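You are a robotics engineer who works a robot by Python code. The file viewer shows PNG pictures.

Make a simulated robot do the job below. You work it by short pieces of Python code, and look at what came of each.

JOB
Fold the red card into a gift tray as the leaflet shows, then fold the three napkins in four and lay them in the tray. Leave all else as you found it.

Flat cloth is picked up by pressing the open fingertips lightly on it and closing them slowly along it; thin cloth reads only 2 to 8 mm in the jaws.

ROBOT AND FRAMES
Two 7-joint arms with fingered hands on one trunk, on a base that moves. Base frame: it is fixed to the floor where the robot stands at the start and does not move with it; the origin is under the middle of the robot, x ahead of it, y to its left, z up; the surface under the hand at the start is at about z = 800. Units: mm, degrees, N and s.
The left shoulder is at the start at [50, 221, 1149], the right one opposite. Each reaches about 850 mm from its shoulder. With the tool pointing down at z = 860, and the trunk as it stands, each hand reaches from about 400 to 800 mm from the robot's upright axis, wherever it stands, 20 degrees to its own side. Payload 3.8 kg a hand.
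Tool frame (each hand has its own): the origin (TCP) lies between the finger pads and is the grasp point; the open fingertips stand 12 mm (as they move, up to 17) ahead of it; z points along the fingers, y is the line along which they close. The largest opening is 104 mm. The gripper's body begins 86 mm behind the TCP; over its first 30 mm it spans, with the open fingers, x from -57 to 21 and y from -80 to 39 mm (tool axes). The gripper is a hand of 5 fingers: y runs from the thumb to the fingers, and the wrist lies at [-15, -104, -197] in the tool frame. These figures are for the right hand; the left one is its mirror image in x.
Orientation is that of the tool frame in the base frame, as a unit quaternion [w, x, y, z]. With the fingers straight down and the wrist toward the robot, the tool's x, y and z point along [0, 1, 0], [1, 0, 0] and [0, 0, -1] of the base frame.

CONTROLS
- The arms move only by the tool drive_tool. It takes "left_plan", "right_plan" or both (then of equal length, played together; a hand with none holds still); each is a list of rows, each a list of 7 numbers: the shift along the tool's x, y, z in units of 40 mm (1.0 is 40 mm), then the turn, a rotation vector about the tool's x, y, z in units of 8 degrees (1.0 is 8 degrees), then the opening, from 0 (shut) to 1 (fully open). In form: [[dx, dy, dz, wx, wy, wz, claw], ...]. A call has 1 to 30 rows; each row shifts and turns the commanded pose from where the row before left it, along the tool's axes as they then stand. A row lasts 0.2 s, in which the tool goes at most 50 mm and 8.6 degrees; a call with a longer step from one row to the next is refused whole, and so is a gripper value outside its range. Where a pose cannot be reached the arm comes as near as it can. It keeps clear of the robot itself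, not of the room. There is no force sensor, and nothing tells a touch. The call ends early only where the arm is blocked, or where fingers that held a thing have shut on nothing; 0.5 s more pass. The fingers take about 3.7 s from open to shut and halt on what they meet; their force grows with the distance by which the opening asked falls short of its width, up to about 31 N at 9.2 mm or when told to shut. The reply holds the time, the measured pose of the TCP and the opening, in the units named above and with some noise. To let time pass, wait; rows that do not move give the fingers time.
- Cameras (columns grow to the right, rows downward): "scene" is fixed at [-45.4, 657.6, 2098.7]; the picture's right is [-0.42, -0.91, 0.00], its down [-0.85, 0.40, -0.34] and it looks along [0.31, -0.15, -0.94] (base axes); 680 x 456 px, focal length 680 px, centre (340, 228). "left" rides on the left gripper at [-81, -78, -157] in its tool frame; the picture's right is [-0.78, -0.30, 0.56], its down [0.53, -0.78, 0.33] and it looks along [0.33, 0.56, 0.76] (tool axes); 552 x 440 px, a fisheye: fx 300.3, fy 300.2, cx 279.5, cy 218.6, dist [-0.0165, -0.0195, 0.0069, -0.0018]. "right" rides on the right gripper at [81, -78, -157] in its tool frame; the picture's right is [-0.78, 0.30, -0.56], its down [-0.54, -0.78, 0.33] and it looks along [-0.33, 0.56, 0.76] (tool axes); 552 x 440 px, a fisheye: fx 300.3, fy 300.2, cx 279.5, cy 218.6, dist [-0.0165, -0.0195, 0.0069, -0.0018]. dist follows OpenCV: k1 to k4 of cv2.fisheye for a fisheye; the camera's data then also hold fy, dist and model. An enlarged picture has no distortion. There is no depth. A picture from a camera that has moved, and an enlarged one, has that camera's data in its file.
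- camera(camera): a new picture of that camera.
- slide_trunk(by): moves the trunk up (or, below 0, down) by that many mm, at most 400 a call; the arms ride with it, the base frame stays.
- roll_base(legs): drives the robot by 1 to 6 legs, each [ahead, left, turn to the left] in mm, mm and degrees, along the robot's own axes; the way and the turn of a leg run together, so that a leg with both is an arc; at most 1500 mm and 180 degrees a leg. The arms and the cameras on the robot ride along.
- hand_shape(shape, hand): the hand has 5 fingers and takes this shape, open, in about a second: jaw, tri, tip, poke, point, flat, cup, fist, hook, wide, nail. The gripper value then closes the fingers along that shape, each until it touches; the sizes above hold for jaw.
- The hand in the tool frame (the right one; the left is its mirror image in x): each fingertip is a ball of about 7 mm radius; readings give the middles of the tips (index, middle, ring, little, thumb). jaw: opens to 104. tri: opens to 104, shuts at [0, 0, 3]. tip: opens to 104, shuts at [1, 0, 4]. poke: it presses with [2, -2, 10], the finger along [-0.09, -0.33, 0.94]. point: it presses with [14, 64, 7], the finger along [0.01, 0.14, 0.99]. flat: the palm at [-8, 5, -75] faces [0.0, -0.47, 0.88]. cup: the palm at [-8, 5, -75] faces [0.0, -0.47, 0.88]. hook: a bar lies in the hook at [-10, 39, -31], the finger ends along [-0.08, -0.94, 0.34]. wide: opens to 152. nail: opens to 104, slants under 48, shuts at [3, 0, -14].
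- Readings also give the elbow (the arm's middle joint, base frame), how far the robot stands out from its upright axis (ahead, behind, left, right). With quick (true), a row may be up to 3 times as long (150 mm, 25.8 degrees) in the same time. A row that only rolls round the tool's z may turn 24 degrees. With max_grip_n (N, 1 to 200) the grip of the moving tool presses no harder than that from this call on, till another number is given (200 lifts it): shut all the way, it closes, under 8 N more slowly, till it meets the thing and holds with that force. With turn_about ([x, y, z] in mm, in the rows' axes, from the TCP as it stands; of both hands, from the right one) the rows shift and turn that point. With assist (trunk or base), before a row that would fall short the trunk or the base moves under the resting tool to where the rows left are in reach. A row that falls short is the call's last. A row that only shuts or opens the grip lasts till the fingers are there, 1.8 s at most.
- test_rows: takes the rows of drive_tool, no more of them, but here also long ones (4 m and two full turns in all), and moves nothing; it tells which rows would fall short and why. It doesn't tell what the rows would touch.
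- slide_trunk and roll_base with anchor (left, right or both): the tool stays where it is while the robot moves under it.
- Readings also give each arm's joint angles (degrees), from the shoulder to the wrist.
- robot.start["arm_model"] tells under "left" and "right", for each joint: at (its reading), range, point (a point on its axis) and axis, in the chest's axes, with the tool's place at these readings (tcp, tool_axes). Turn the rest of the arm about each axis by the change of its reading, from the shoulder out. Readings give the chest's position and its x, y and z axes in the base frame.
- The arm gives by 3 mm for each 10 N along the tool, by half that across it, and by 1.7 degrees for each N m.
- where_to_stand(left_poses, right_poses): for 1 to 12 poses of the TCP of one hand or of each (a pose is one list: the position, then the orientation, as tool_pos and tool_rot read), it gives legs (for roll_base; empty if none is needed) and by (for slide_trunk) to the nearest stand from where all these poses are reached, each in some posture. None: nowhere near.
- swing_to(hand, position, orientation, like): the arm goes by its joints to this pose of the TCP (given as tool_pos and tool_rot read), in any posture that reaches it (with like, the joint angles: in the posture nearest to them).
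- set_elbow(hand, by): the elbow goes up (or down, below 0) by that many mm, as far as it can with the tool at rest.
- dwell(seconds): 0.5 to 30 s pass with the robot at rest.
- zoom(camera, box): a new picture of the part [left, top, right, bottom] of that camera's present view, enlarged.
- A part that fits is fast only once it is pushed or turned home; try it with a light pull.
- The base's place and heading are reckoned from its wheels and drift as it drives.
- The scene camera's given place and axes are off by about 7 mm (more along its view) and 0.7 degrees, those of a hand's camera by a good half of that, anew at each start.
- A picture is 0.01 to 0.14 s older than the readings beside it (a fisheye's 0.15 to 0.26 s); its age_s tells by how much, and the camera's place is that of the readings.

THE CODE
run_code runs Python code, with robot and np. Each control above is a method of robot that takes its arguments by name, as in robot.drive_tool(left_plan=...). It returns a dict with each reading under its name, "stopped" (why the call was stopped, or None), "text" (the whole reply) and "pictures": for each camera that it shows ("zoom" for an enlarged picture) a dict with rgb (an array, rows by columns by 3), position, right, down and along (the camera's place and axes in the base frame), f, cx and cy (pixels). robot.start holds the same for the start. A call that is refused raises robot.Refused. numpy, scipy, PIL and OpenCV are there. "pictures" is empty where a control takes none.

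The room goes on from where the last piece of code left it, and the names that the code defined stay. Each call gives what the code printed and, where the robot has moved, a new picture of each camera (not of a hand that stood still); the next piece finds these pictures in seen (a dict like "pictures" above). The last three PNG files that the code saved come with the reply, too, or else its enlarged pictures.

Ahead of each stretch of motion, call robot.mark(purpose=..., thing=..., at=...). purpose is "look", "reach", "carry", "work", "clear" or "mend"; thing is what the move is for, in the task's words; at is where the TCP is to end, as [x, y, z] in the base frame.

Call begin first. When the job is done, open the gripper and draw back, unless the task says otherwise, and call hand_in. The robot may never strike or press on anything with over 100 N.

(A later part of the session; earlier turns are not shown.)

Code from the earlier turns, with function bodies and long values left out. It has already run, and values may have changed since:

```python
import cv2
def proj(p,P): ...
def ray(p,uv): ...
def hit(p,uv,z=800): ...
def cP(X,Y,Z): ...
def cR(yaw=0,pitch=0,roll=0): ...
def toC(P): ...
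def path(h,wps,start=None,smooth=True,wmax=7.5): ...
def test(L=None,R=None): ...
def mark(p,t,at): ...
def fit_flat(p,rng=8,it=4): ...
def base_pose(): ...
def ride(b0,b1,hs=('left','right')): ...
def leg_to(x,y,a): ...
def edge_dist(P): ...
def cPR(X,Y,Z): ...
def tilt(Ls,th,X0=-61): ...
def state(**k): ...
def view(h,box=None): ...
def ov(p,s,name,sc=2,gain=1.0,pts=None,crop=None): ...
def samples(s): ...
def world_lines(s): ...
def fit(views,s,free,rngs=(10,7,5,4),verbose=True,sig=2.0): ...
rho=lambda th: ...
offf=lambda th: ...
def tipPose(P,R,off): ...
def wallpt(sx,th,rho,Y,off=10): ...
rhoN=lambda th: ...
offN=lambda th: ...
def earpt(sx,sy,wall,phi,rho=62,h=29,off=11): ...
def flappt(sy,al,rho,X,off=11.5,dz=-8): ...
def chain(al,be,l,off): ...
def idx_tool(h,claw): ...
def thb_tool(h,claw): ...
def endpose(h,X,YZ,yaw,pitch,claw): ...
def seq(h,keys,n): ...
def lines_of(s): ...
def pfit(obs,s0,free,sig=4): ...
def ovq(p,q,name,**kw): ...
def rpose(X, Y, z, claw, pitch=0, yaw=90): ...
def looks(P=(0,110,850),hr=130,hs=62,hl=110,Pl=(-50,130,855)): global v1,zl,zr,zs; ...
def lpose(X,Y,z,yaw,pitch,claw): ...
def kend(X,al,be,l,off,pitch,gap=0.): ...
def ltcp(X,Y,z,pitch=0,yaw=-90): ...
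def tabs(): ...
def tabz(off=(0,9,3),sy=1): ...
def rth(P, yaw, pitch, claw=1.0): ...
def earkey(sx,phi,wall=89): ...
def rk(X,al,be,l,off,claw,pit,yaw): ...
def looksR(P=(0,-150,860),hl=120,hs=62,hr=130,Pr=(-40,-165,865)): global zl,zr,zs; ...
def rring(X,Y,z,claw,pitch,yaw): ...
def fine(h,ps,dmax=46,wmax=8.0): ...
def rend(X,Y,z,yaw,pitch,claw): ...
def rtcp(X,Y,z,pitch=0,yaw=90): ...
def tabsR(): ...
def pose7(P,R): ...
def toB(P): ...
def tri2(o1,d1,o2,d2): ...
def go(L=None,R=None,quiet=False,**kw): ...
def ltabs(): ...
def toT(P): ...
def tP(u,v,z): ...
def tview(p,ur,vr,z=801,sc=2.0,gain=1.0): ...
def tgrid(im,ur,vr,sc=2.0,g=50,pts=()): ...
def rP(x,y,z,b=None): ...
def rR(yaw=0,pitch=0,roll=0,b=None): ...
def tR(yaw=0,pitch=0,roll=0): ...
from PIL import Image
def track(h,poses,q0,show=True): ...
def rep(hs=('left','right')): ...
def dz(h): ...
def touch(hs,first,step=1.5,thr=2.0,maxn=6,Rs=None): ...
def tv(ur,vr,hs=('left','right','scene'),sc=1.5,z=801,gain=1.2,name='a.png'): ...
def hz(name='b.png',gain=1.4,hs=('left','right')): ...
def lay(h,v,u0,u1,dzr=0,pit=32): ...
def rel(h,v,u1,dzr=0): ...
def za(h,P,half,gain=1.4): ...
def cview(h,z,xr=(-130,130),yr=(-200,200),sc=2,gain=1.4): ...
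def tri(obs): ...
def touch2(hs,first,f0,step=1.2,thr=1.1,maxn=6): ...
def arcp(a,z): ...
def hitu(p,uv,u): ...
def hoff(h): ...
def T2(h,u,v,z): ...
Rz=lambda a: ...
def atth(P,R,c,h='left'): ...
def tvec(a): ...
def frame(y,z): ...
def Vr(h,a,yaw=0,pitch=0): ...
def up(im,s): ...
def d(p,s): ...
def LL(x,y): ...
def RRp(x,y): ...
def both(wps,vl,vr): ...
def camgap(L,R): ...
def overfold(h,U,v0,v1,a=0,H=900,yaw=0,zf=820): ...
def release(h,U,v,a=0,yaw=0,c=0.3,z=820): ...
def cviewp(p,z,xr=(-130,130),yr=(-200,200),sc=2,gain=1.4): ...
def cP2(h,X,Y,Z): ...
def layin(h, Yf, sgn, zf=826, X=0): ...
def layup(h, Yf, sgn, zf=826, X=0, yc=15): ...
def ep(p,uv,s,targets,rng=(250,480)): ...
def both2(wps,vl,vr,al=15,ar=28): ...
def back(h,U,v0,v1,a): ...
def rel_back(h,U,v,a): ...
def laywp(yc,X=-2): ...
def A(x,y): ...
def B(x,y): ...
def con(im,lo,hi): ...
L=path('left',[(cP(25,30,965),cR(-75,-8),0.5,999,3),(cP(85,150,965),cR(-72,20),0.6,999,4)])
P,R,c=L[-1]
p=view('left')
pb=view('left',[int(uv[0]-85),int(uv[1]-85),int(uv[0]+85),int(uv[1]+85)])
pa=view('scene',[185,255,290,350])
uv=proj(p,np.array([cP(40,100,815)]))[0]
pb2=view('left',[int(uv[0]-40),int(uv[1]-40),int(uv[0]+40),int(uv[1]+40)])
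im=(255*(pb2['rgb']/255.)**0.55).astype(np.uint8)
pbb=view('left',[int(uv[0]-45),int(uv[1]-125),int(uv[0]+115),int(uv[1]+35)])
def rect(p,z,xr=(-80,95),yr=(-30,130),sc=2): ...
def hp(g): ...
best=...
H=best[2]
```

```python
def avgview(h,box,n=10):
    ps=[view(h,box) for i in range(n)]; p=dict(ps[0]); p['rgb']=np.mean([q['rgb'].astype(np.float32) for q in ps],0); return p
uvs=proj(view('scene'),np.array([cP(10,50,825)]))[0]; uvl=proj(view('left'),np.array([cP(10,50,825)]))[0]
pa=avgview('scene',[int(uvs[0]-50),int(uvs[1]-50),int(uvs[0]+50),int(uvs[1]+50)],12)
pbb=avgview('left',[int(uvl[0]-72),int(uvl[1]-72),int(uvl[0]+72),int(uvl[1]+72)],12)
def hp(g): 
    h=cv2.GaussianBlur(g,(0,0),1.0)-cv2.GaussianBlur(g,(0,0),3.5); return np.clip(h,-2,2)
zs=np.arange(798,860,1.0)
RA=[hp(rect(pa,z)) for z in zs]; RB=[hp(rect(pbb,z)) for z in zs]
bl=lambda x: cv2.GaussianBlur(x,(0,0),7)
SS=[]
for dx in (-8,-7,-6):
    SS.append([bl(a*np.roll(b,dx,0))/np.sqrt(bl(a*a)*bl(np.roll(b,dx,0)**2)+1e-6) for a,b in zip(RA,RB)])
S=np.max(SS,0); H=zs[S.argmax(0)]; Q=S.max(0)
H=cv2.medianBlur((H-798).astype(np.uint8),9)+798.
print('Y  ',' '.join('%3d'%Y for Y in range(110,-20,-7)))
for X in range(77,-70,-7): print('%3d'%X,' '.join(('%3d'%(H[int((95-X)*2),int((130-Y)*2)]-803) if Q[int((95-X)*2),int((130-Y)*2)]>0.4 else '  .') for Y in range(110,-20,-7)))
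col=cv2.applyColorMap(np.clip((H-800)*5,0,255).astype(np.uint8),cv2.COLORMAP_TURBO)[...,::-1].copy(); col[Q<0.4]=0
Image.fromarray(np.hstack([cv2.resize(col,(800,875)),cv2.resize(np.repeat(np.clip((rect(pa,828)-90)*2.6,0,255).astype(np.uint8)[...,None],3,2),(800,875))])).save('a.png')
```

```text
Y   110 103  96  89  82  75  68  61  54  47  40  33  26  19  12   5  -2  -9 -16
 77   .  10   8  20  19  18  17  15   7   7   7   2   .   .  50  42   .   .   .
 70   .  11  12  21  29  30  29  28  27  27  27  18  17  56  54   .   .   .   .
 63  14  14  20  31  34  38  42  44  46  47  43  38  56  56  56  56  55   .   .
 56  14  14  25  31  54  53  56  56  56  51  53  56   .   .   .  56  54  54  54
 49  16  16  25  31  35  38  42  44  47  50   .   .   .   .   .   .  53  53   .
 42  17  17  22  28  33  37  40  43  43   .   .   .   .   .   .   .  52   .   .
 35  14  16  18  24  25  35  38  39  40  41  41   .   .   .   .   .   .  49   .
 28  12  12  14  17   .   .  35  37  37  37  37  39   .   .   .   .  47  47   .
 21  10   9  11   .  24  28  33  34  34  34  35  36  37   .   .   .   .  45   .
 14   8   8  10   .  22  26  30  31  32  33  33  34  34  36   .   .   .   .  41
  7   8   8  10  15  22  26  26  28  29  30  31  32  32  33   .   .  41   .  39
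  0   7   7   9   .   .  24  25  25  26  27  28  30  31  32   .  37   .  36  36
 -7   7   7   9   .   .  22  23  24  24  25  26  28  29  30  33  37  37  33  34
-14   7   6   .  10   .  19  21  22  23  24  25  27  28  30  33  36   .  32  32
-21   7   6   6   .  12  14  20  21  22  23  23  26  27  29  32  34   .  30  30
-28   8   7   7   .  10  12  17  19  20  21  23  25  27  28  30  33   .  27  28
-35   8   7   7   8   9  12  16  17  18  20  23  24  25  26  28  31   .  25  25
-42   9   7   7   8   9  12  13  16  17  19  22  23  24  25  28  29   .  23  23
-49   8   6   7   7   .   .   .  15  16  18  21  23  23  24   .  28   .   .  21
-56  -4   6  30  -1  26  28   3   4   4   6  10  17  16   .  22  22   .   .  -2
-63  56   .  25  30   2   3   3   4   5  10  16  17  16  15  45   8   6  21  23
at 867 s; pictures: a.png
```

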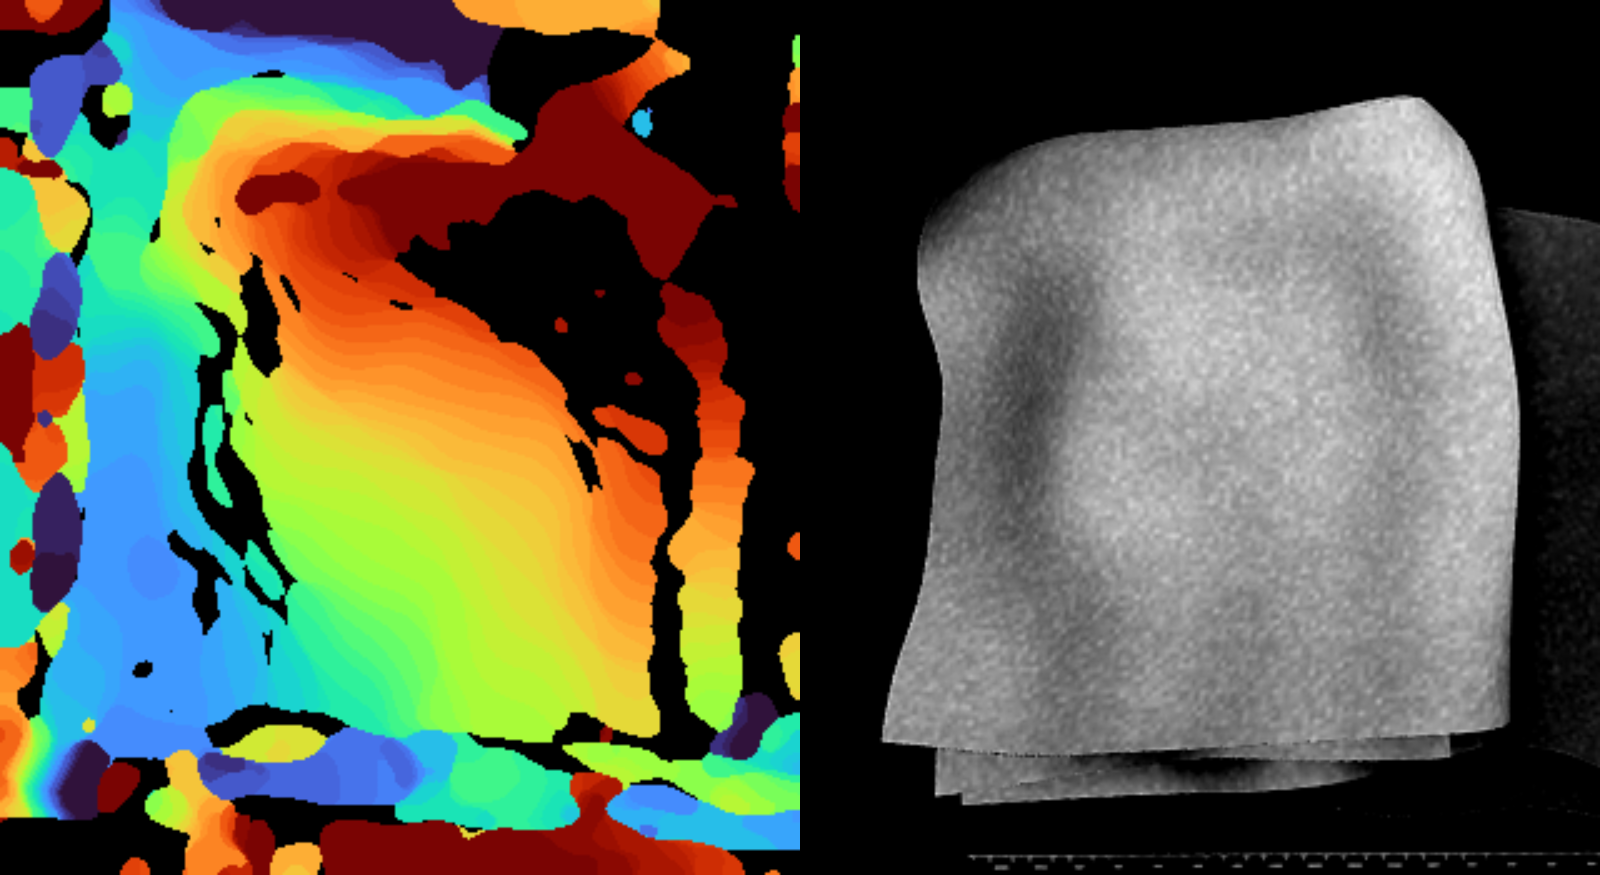

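```python
pr=view('right'); uvr=proj(pr,np.array([cP(5,-20,825)]))[0]; print(uvr)
prr=avgview('right',[0,int(uvr[1]-60),100,int(uvr[1]+60)],10)
uvs=proj(view('scene'),np.array([cP(5,-20,825)]))[0]
pa2=avgview('scene',[int(uvs[0]-50),int(uvs[1]-50),int(uvs[0]+50),int(uvs[1]+50)],10)
def sweep(p1,p2,xr,yr,zs,dxs,dys=(0,)):
    RA=[hp(rect(p1,z,xr,yr)) for z in zs]; RB=[hp(rect(p2,z,xr,yr)) for z in zs]; best=None
    for dx in dxs:
      for dy in dys:
        S=np.array([bl(a*np.roll(b,(dx,dy),(0,1)))/np.sqrt(bl(a*a)*bl(np.roll(b,(dx,dy),(0,1))**2)+1e-6) for a,b in zip(RA,RB)])
        m=S.max(0).mean()
        if best is None or m>best[0]: best=(m,dx,dy,zs[S.argmax(0)],S.max(0))
    return best
xr,yr=(-75,75),(-110,30)
b=sweep(pa2,prr,xr,yr,np.arange(798,866,1.0),range(-10,11,2)); print(b[:3]); H,Q=b[3:]
print('Y  ',' '.join('%3d'%Y for Y in range(20,-105,-6)))
for X in range(70,-70,-10): print('%3d'%X,' '.join(('%3d'%(H[int((xr[1]-X)*2),int((yr[1]-Y)*2)]-803) if Q[int((xr[1]-X)*2),int((yr[1]-Y)*2)]>0.4 else '  .') for Y in range(20,-105,-6)))
Image.fromarray(con(prr['rgb'],5,170)).resize((1000,1000)).save('a.png')
```

```text
[ -2.06203965 158.13710178]
(np.float32(0.34860626), -4, 0)
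Y    20  14   8   2  -4 -10 -16 -22 -28 -34 -40 -46 -52 -58 -64 -70 -76 -82 -88 -94 -100
 70  54  55  33  34  34   .   .   .   .   .  10   9   .  -1   0   0   0  -1   0  -1  -2
 60   .  55   .  37  36  26  27  27  27  20  19  10   9   7   5   4   2   0  -1  -2  -4
 50   .   .   .   .  38  37  37  34  33  26  19  13  11   7   6   5   4   1   0   1   1
 40   .   .   .   .  37  10   .   .  37  30  30   .   .   .   .   .   .   .   .   .   .
 30   .   .   .   .  33  33   .   .   .   .   .   .   .   .   .   .   .  -4  -5   .   .
 20   .   .   .   .   .  30  29   .   .   .   .  -1   .   1   1   0  -1  -3  -5  -5   .
 10   .   .   .   .   .  26  26   .   .   .  -3  -4  -3  -2  -1  -1  -2  -3  -5  -5   .
  0   .   .   .   .   .   .   7   .  -5  -5  -5  -5  -4  -4  -3  -4  -4  -5  -5   .   .
-10   .   .   .   .   .   .   .   4  -5  -5  -5  -5  -5  -5  -5  -5  -5   .   .   .   5
-20   .   .   .   .   .   .   .   .   .  -3  -2  -3  -3  -4  -5  -5   .   .   .   .   8
-30   .   .   .   .   .   .   .   .   .   .   .   0  -1  -3  -4  -5   .   .   .   .  11
-40   .   .   .   .   .   .   .   .   .   .   .   .   .   .   .   .   .   .   .   .  14
-50   .   .   .   .   .   .   .   .   .   .   .   .   .   .   .   .   .   .   .   .   .
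-60   .   .   .   .   .   .   .   .   .   .   .   .   .   .   .   .   .   .   .   .   .
at 867 s; pictures: a.png
```

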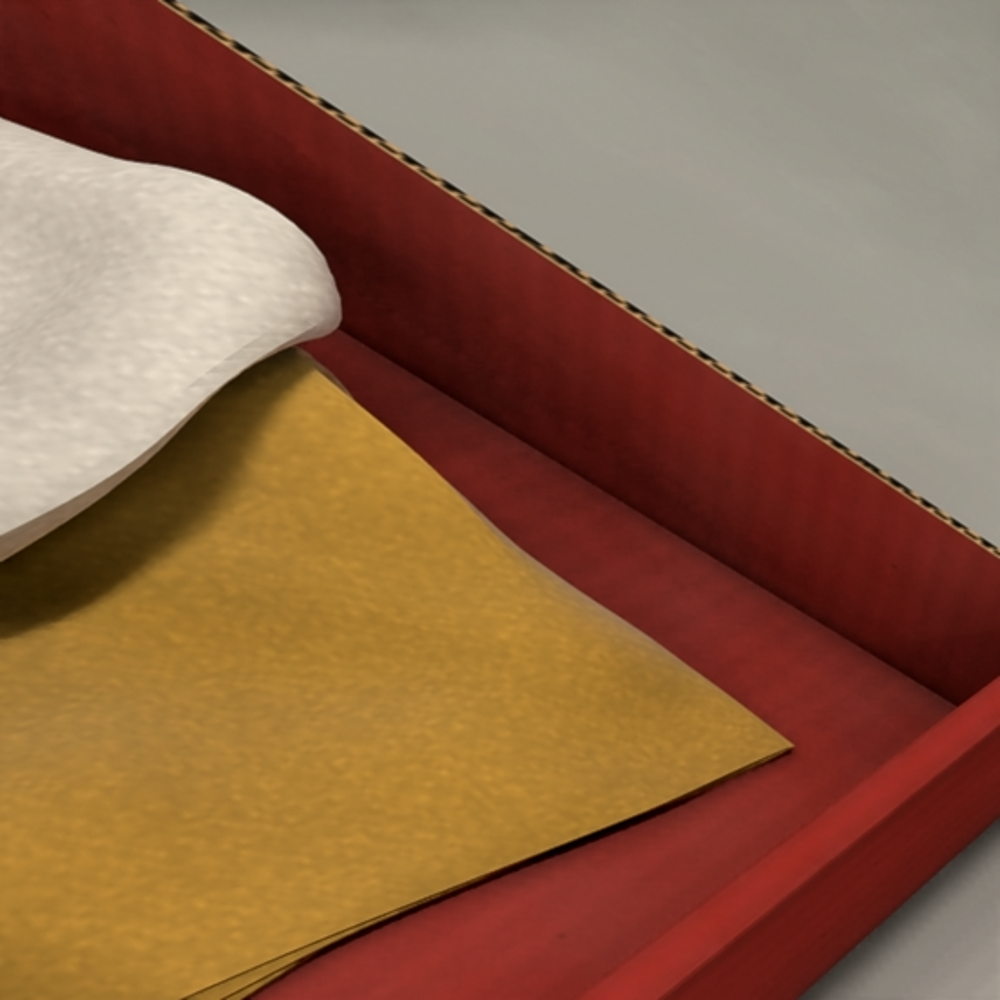

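```python
L=path('left',[(cP(30,40,935),cR(-82,-12),0.4,999,4),(cP(4,-30,872),cR(-90,-38),0.28,999,4),(cP(4,-24,840),cR(-90,-42),0.28,999,2),(cP(4,0,834),cR(-90,-42),0.28,999,3)])
test(L)
for P,R,c in L: print(np.round(toC(P)),np.round(toC(P+R@np.array([0,1+c*52,4]))),np.round(toC(P+R@np.array([0,-13-c*52,4]))))
```

```text
test 14 rows: every row is in reach
left fingertips at the last pose, as now bent (base frame): [[348.0, 626.0, 806.0], [365.0, 632.0, 806.0], [382.0, 631.0, 880.0], [393.0, 631.0, 886.0], [340.0, 683.0, 858.0]]
[ 72. 126. 963.] [ 80.  97. 966.] [ 61. 164. 949.]
[ 60. 103. 958.] [ 66.  76. 958.] [ 50. 141. 949.]
[ 48.  81. 952.] [ 54.  56. 948.] [ 41. 118. 947.]
[ 38.  60. 944.] [ 43.  37. 937.] [ 32.  96. 943.]
[ 30.  40. 935.] [ 33.  20. 927.] [ 25.  74. 938.]
[ 22.  18. 923.] [ 24.   0. 913.] [ 18.  50. 930.]
[ 14.  -5. 907.] [ 15. -20. 896.] [ 12.  24. 916.]
[  7. -23. 889.] [  8. -35. 877.] [  6.   4. 901.]
[  4. -30. 872.] [  4. -40. 859.] [  4.  -6. 886.]
[  4. -28. 853.] [  4. -37. 840.] [  4.  -4. 868.]
[  4. -24. 840.] [  4. -33. 827.] [  4.  -1. 856.]
[  4. -18. 837.] [  4. -27. 823.] [  4.   5. 852.]
[  4. -10. 835.] [  4. -19. 821.] [  4.  13. 850.]
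[  4.   0. 834.] [  4.  -9. 821.] [  4.  23. 850.]
at 867 s; pictures: scene
```

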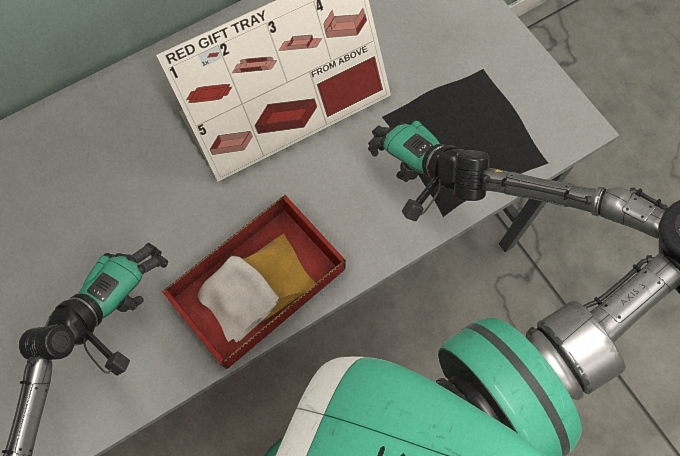

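```python
mark('mend','white napkin',L[-1][0])
r=go(L,quiet=True); rep(('left',))
pb=view('left',[220,180,400,360]); pc=view('right',[0,80,130,230])
Image.fromarray(np.hstack([cv2.resize(con(pb['rgb'],5,190),(900,900)),cv2.resize(con(pc['rgb'],5,170),(900,900))])).save('a.png')
```

```text
left T [116.2  38.1 834.1] meas-cmd [-0.3 -0.9  0.1] rot 0.2 grip 29.7 tips z [815.9, 816.6, 880.9, 886.4, 846.4] q [75, -1, -94, 60, 73, -82, -18]
at 871 s; pictures: scene, left, a.png
```

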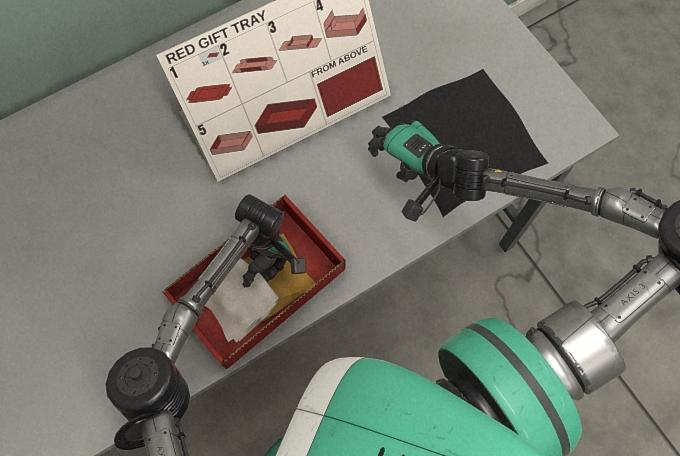

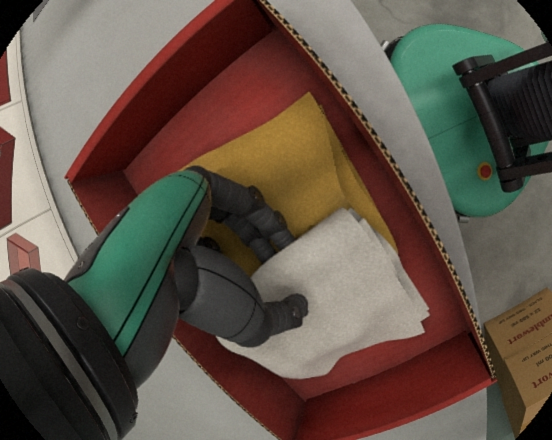

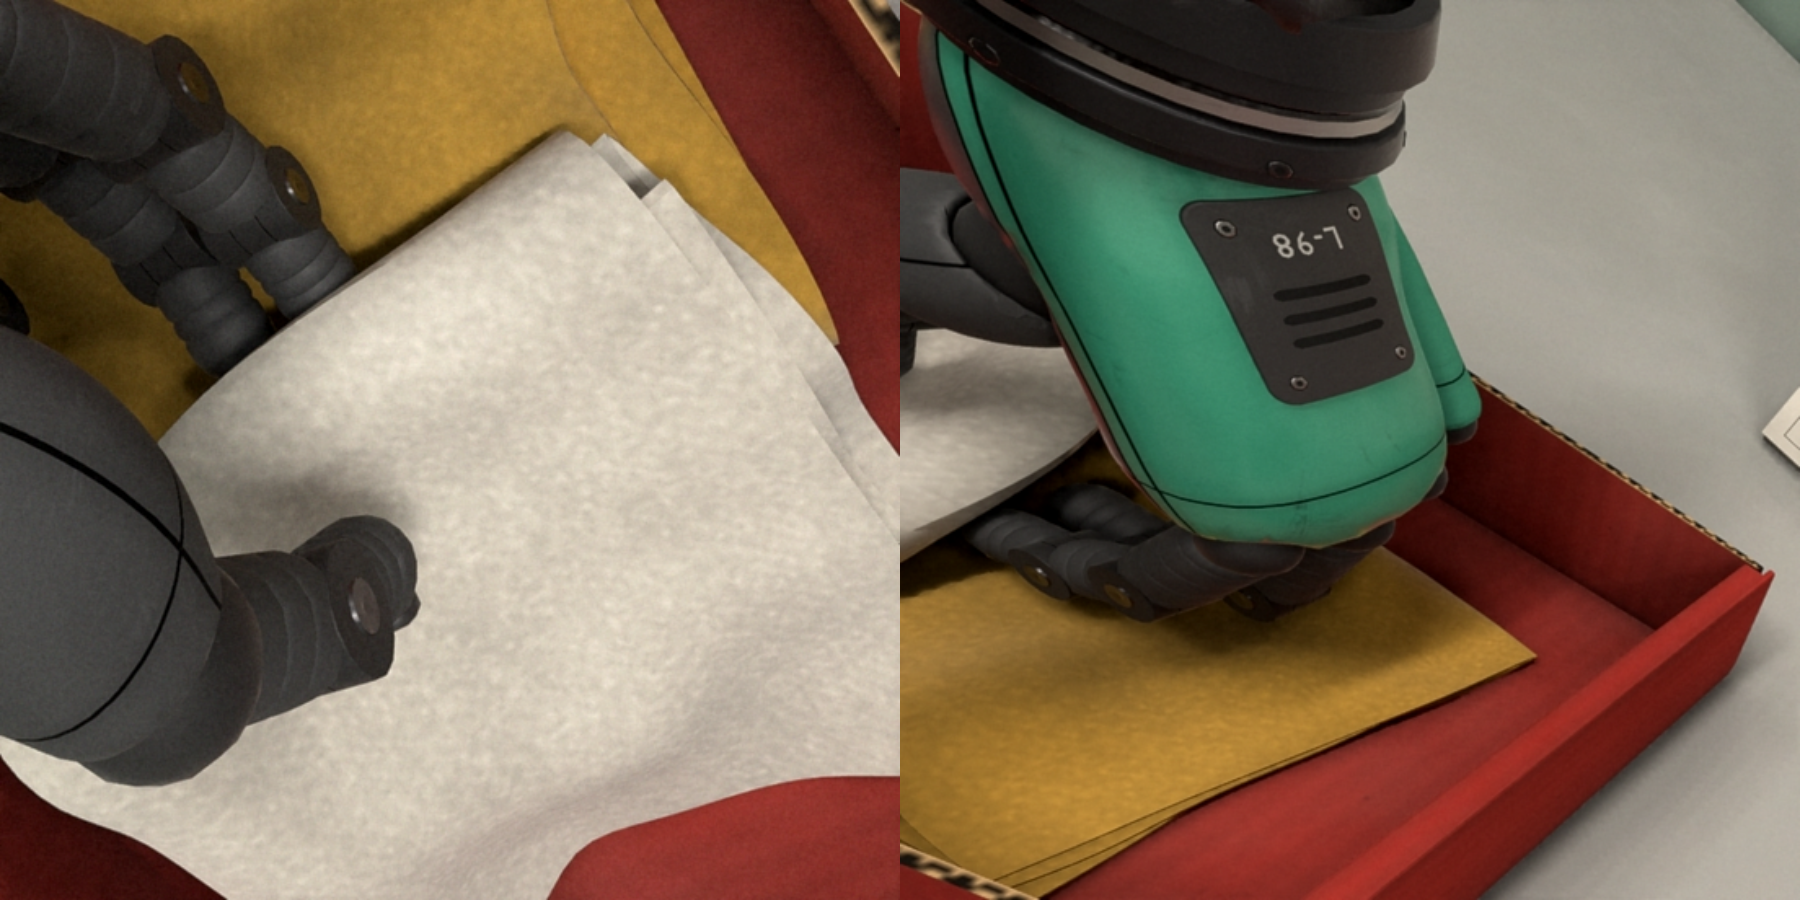

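```python
L=path('left',[(cP(4,3,836),cR(-90,-42),0.17,999,2),(cP(4,3,836),cR(-90,-42),0.0,999,5),(cP(4,3,836),cR(-90,-42),0.0,999,1),(cP(4,14,875),cR(-90,-34),0,999,3),(cP(4,45,935),cR(-90,-20),0,999,3),(cP(4,100,995),cR(-90,-4),0,999,4),(cP(4,168,995),cR(-90,2),0,999,4)])
test(L)
mark('mend','white napkin',L[-1][0])
r=go(L[:11],quiet=True); rep(('left',))
pb=view('left',[220,180,420,380]); pc=view('right',[0,60,130,230])
Image.fromarray(np.hstack([cv2.resize(con(pb['rgb'],5,190),(900,900)),cv2.resize(con(pc['rgb'],5,170),(900,900))])).save('a.png')
```

```text
test 22 rows: every row is in reach
left fingertips at the last pose, as now bent (base frame): [[298.0, 792.0, 992.0], [314.0, 796.0, 992.0], [320.0, 830.0, 1050.0], [332.0, 835.0, 1056.0], [293.0, 835.0, 991.0]]
left T [114.6  52.2 875.6] meas-cmd [ 0.3 -0.5  0.6] rot 0.2 grip 5.2 tips z [866.9, 868.2, 932.5, 937.3, 878.3] q [77, 10, -88, 76, 75, -81, -16]
at 875 s; pictures: scene, left, a.png
```

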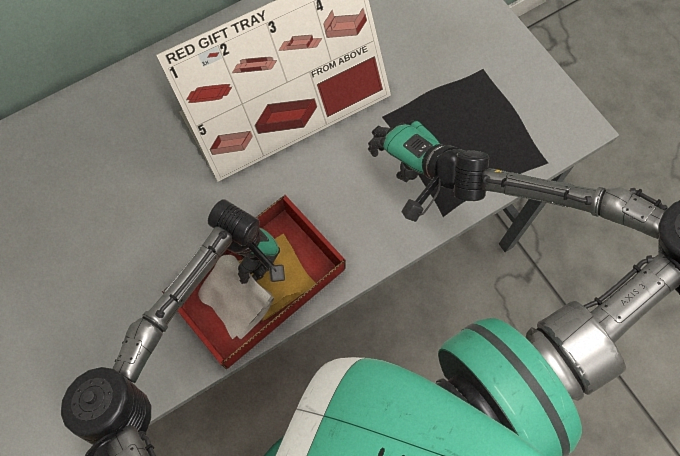

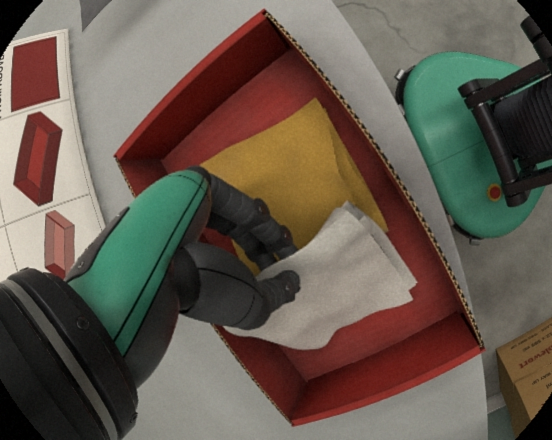

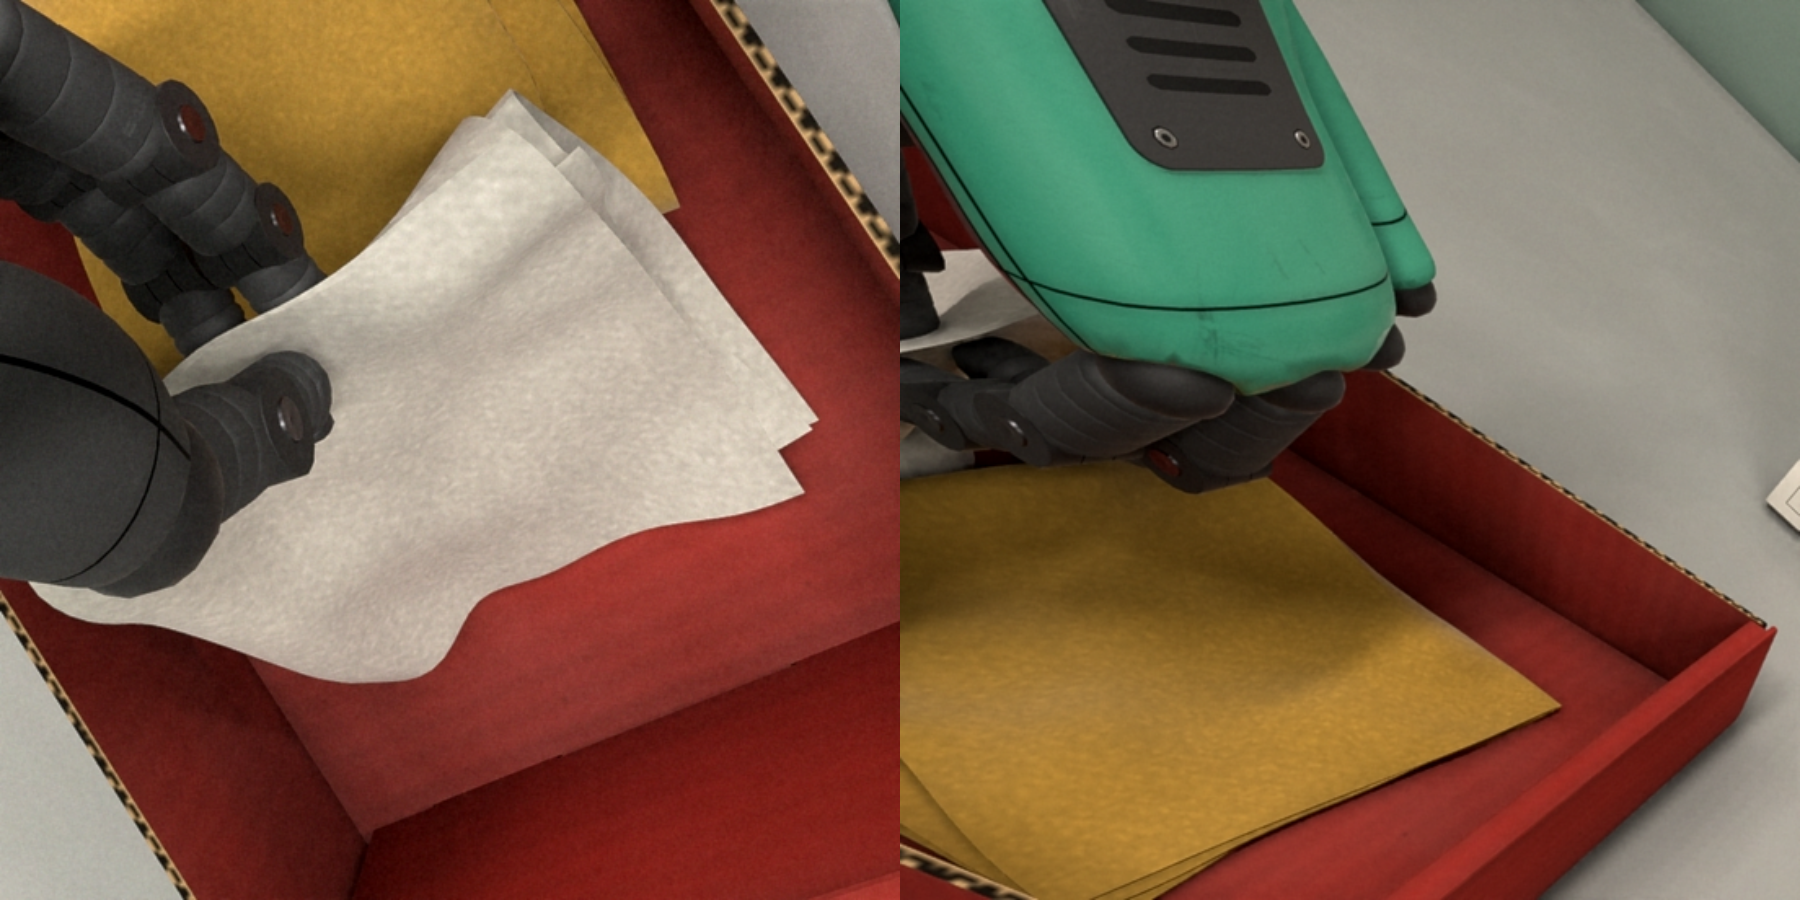

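```python
r=go(L[11:],quiet=True); rep(('left',))
pb=view('left',[200,190,440,400]); pa=view('scene',[110,280,240,390])
Image.fromarray(np.hstack([cv2.resize(con(pb['rgb'],5,190),(800,800)),cv2.resize(con(pa['rgb'],5,200),(1193,800))])).save('a.png')
```

```text
left T [ 90.9 205.1 994.9] meas-cmd [ 0.2  0.2 -0.1] rot 0.2 grip 5.2 tips z [990.9, 992.5, 1060.7, 1065.6, 993.7] q [67, 62, -65, 112, 102, -64, -38]
at 878 s; pictures: scene, left, a.png
```

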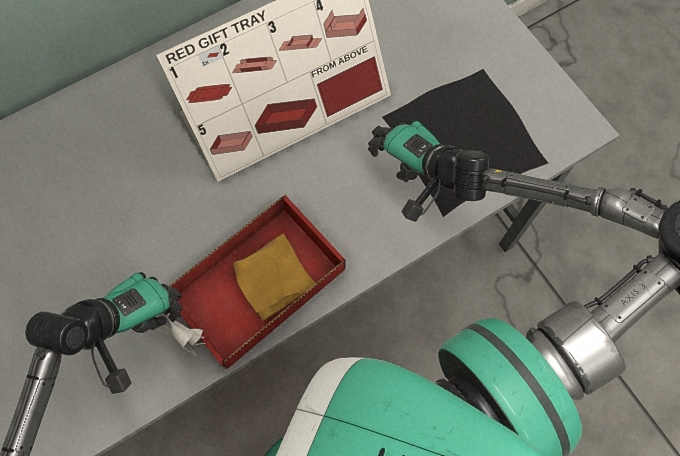

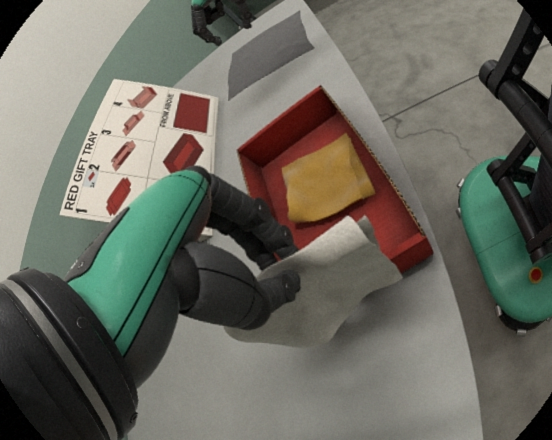

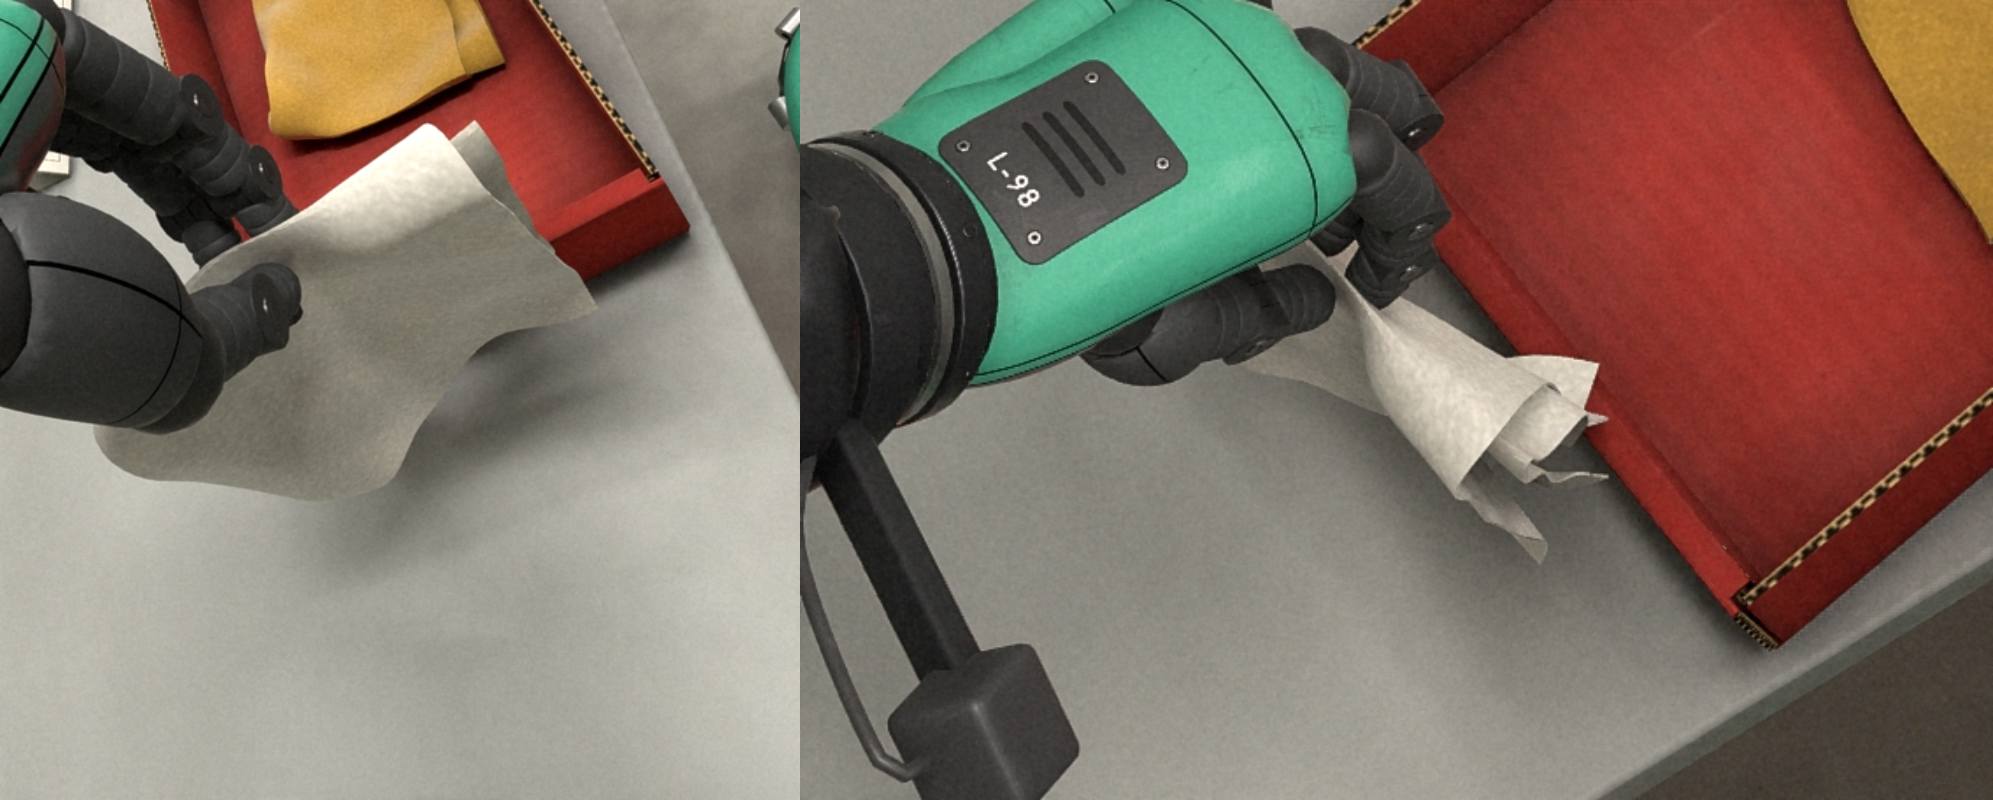

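```python
pts=[(183,978,2,2),(178,948,-2,2),(140,922,-10,3),(100,892,-21,3),(66,863,-31,3),(44,849,-37,3)]
L=path('left',[(cP(2,Y,z),cR(-90,p),0,999,n) for Y,z,p,n in pts]); test(L)
mark('mend','white napkin',L[-1][0])
r=go(L,quiet=True); rep(('left',))
pa=view('scene',[160,235,310,375])
Image.fromarray(np.hstack([cview('left',815),cview('scene',815,gain=1)])).save('a.png')
Image.fromarray(pa['rgb']).resize((1360,912)).save('b.png')
```

```text
test 16 rows: every row is in reach
left fingertips at the last pose, as now bent (base frame): [[327.0, 688.0, 841.0], [343.0, 692.0, 841.0], [368.0, 667.0, 904.0], [381.0, 669.0, 909.0], [331.0, 700.0, 852.0]]
left T [107.3  81.1 849.2] meas-cmd [-0.4 -1.   0.2] rot 0.3 grip 5.2 tips z [840.3, 840.9, 904.3, 909.0, 852.2] q [73, 14, -88, 78, 71, -83, -16]
at 883 s; pictures: scene, left, a.png, b.png
```

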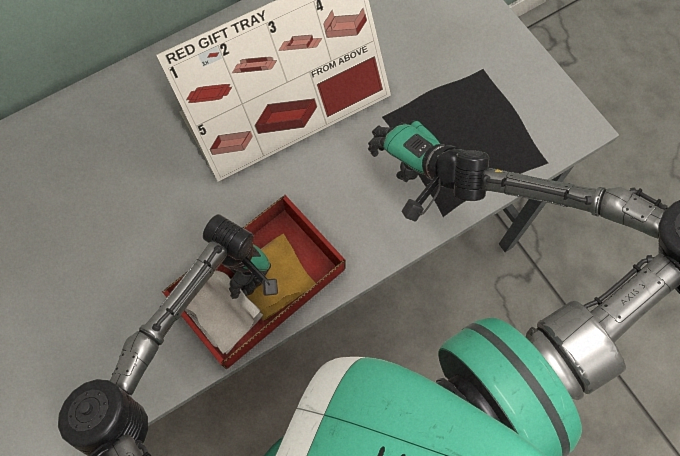

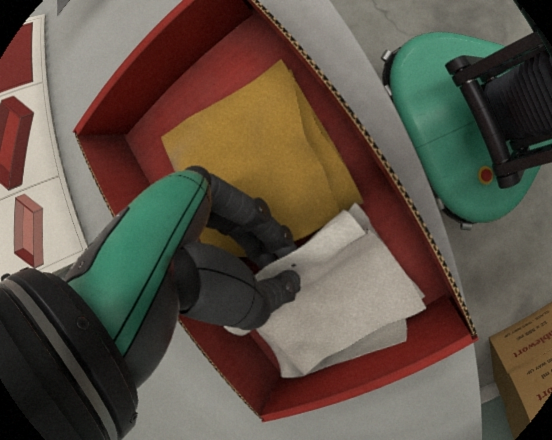

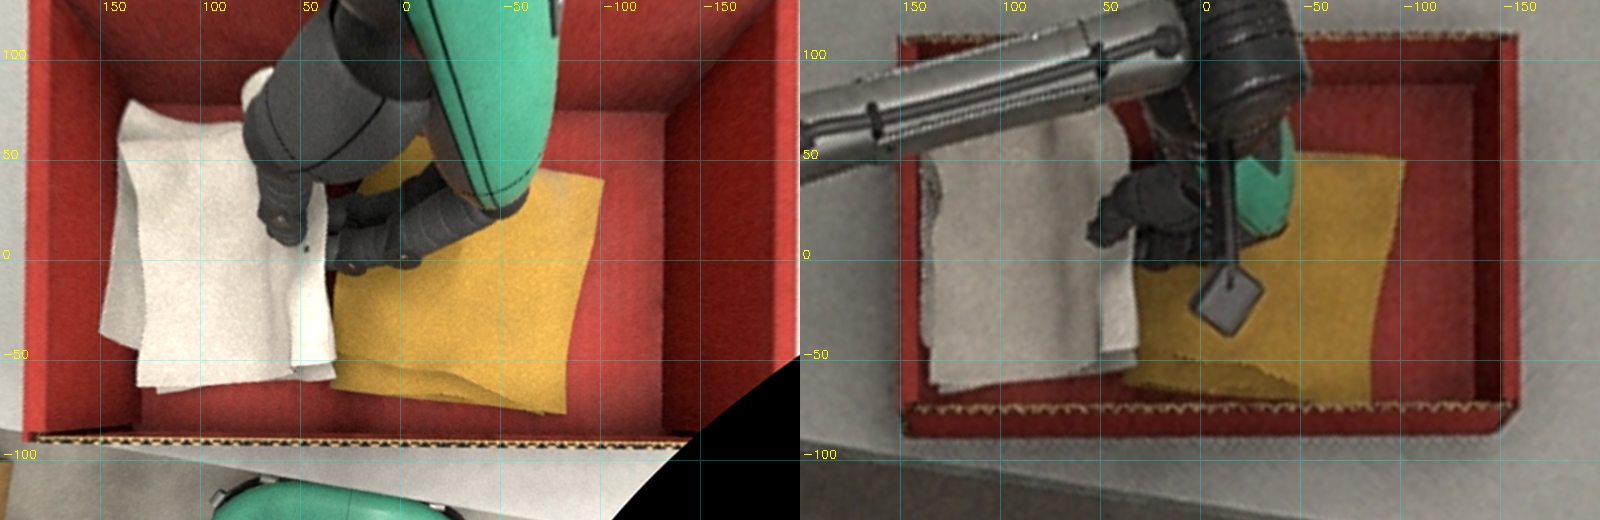

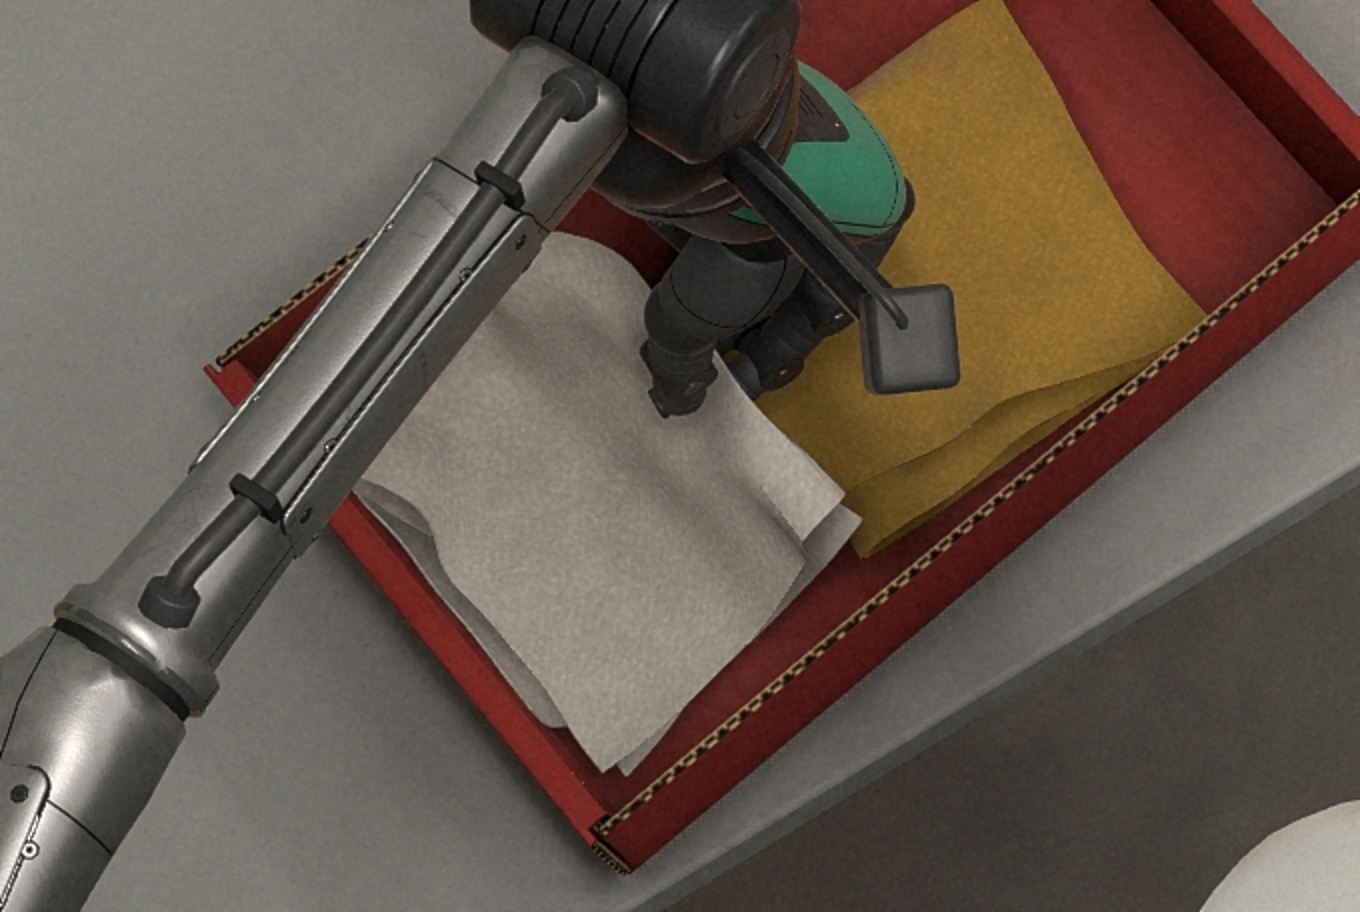

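```python
pb=avgview('left',[255,190,445,390],4); pa=avgview('scene',[180,285,270,350],4)
Image.fromarray(con(pb['rgb'],40,190)).resize((1200,1200),Image.BICUBIC).save('a.png')
Image.fromarray(con(pa['rgb'],30,190)).resize((1360,912),Image.BICUBIC).save('b.png')
```

```text
at 883 s; pictures: a.png, b.png
```

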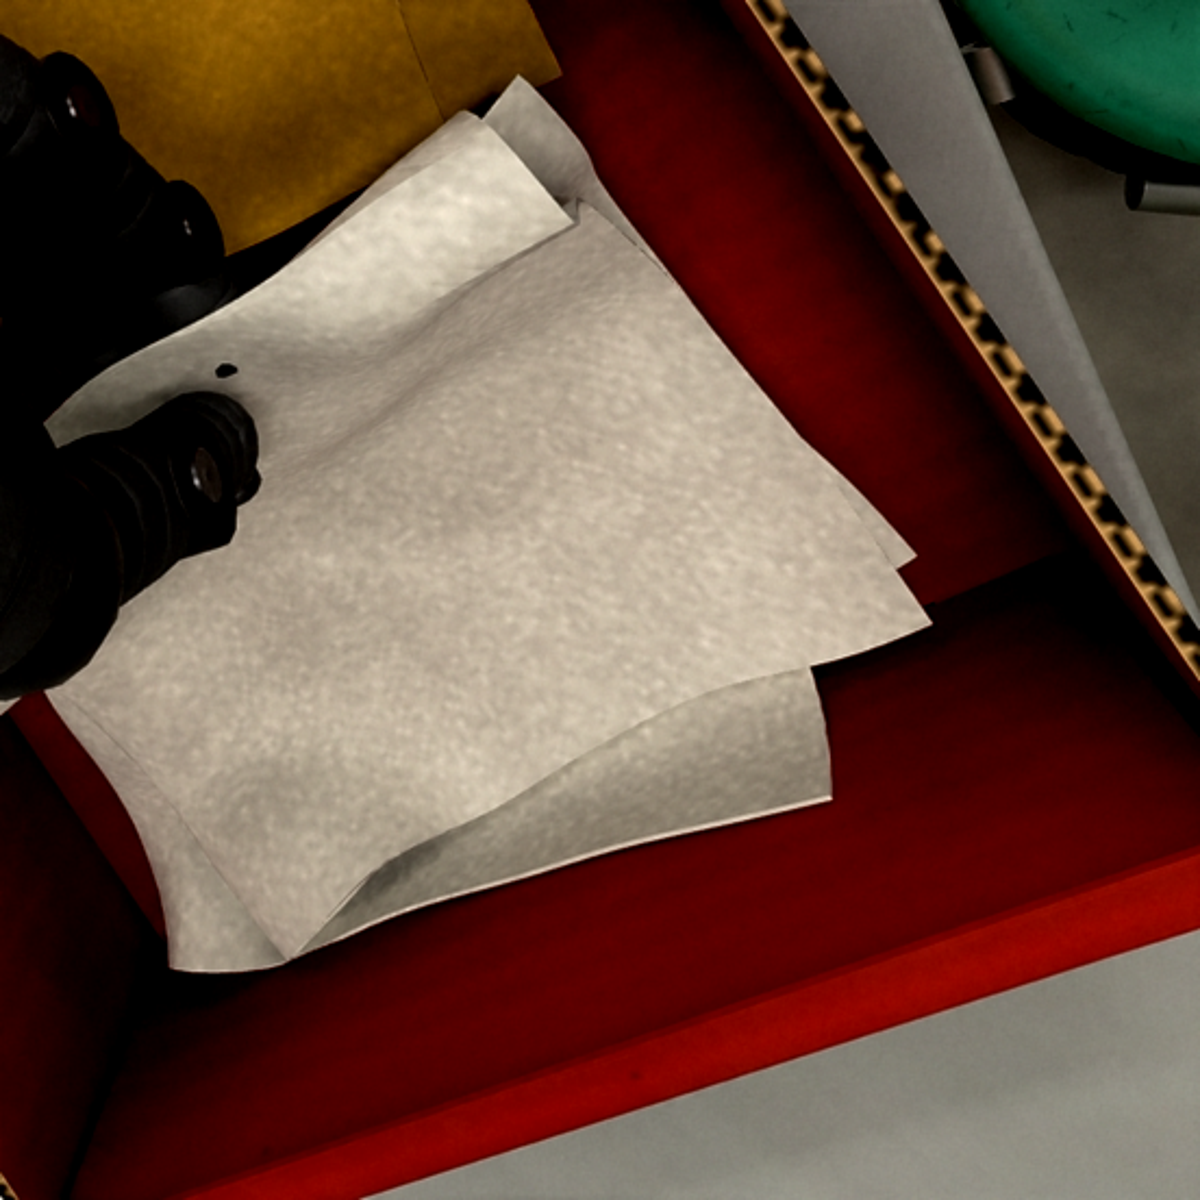

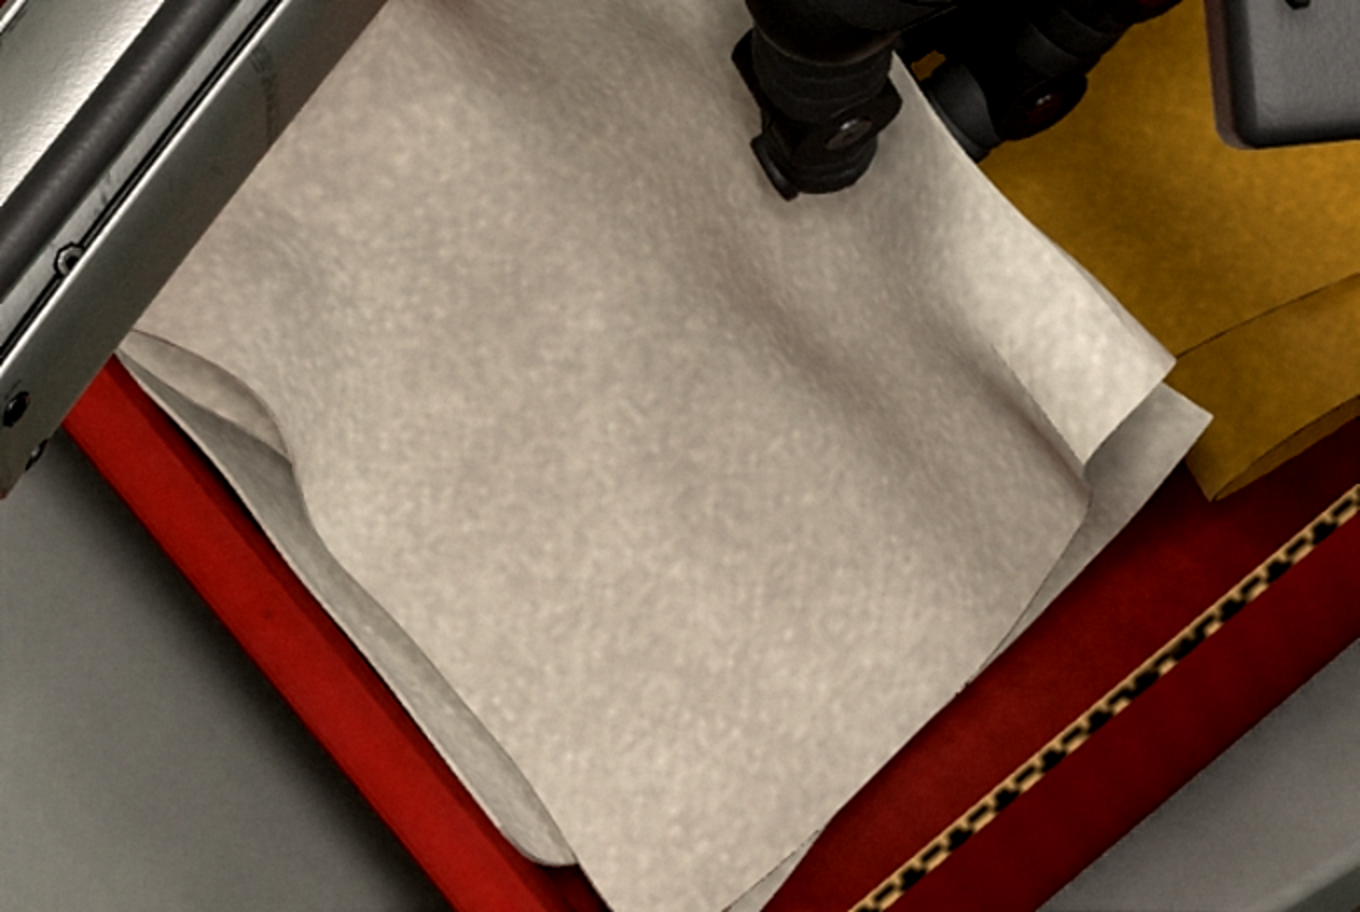

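```python
def A(x,y): return (x/2,y/2)
def B(x,y): return (x*552/1200,y*552/1200)
for nm,a,b in [('low near',(503,832),(831,798)),('top fold near',(1172,362),(468,113)),('c2',(1212,416),(518,76)),('bend',(1086,466),(573,224)),('pair far',(115,345),(290,960))]:
    t=tri([(pa,A(*a)),(pb,B(*b))]); print(nm,np.round(toC(t[0]),0),t[1])
for b in [(930,625),(915,557)]: print(np.round(toC(hit(pb,B(*b),806))))
for b in [(170,965),(831,798),(290,960)]:
    d_=np.array(ray(pb,B(*b))).reshape(-1)[-3:]; o=toC(pb['position']); e=toC(pb['position']+d_)-o; print(np.round(o+e*(134-o[1])/e[1]))
print(np.round(toC(hit(pb,B(1060,553),803))))
```

```text
low near [-39. 139. 831.] [0.7, 0.7]
top fold near [-51.  32. 839.] [2.5, 2.5]
c2 [-59.  32. 834.] [2.3, 2.3]
bend [-55.  50. 842.] [1.9, 1.9]
pair far [ 54. 138. 820.] [1.3, 1.3]
[-62. 137. 806.]
[-66. 126. 806.]
[ 76. 134. 804.]
[-30. 134. 822.]
[ 45. 134. 822.]
[-83. 137. 803.]
at 883 s; pictures: none, as the robot has not moved
```

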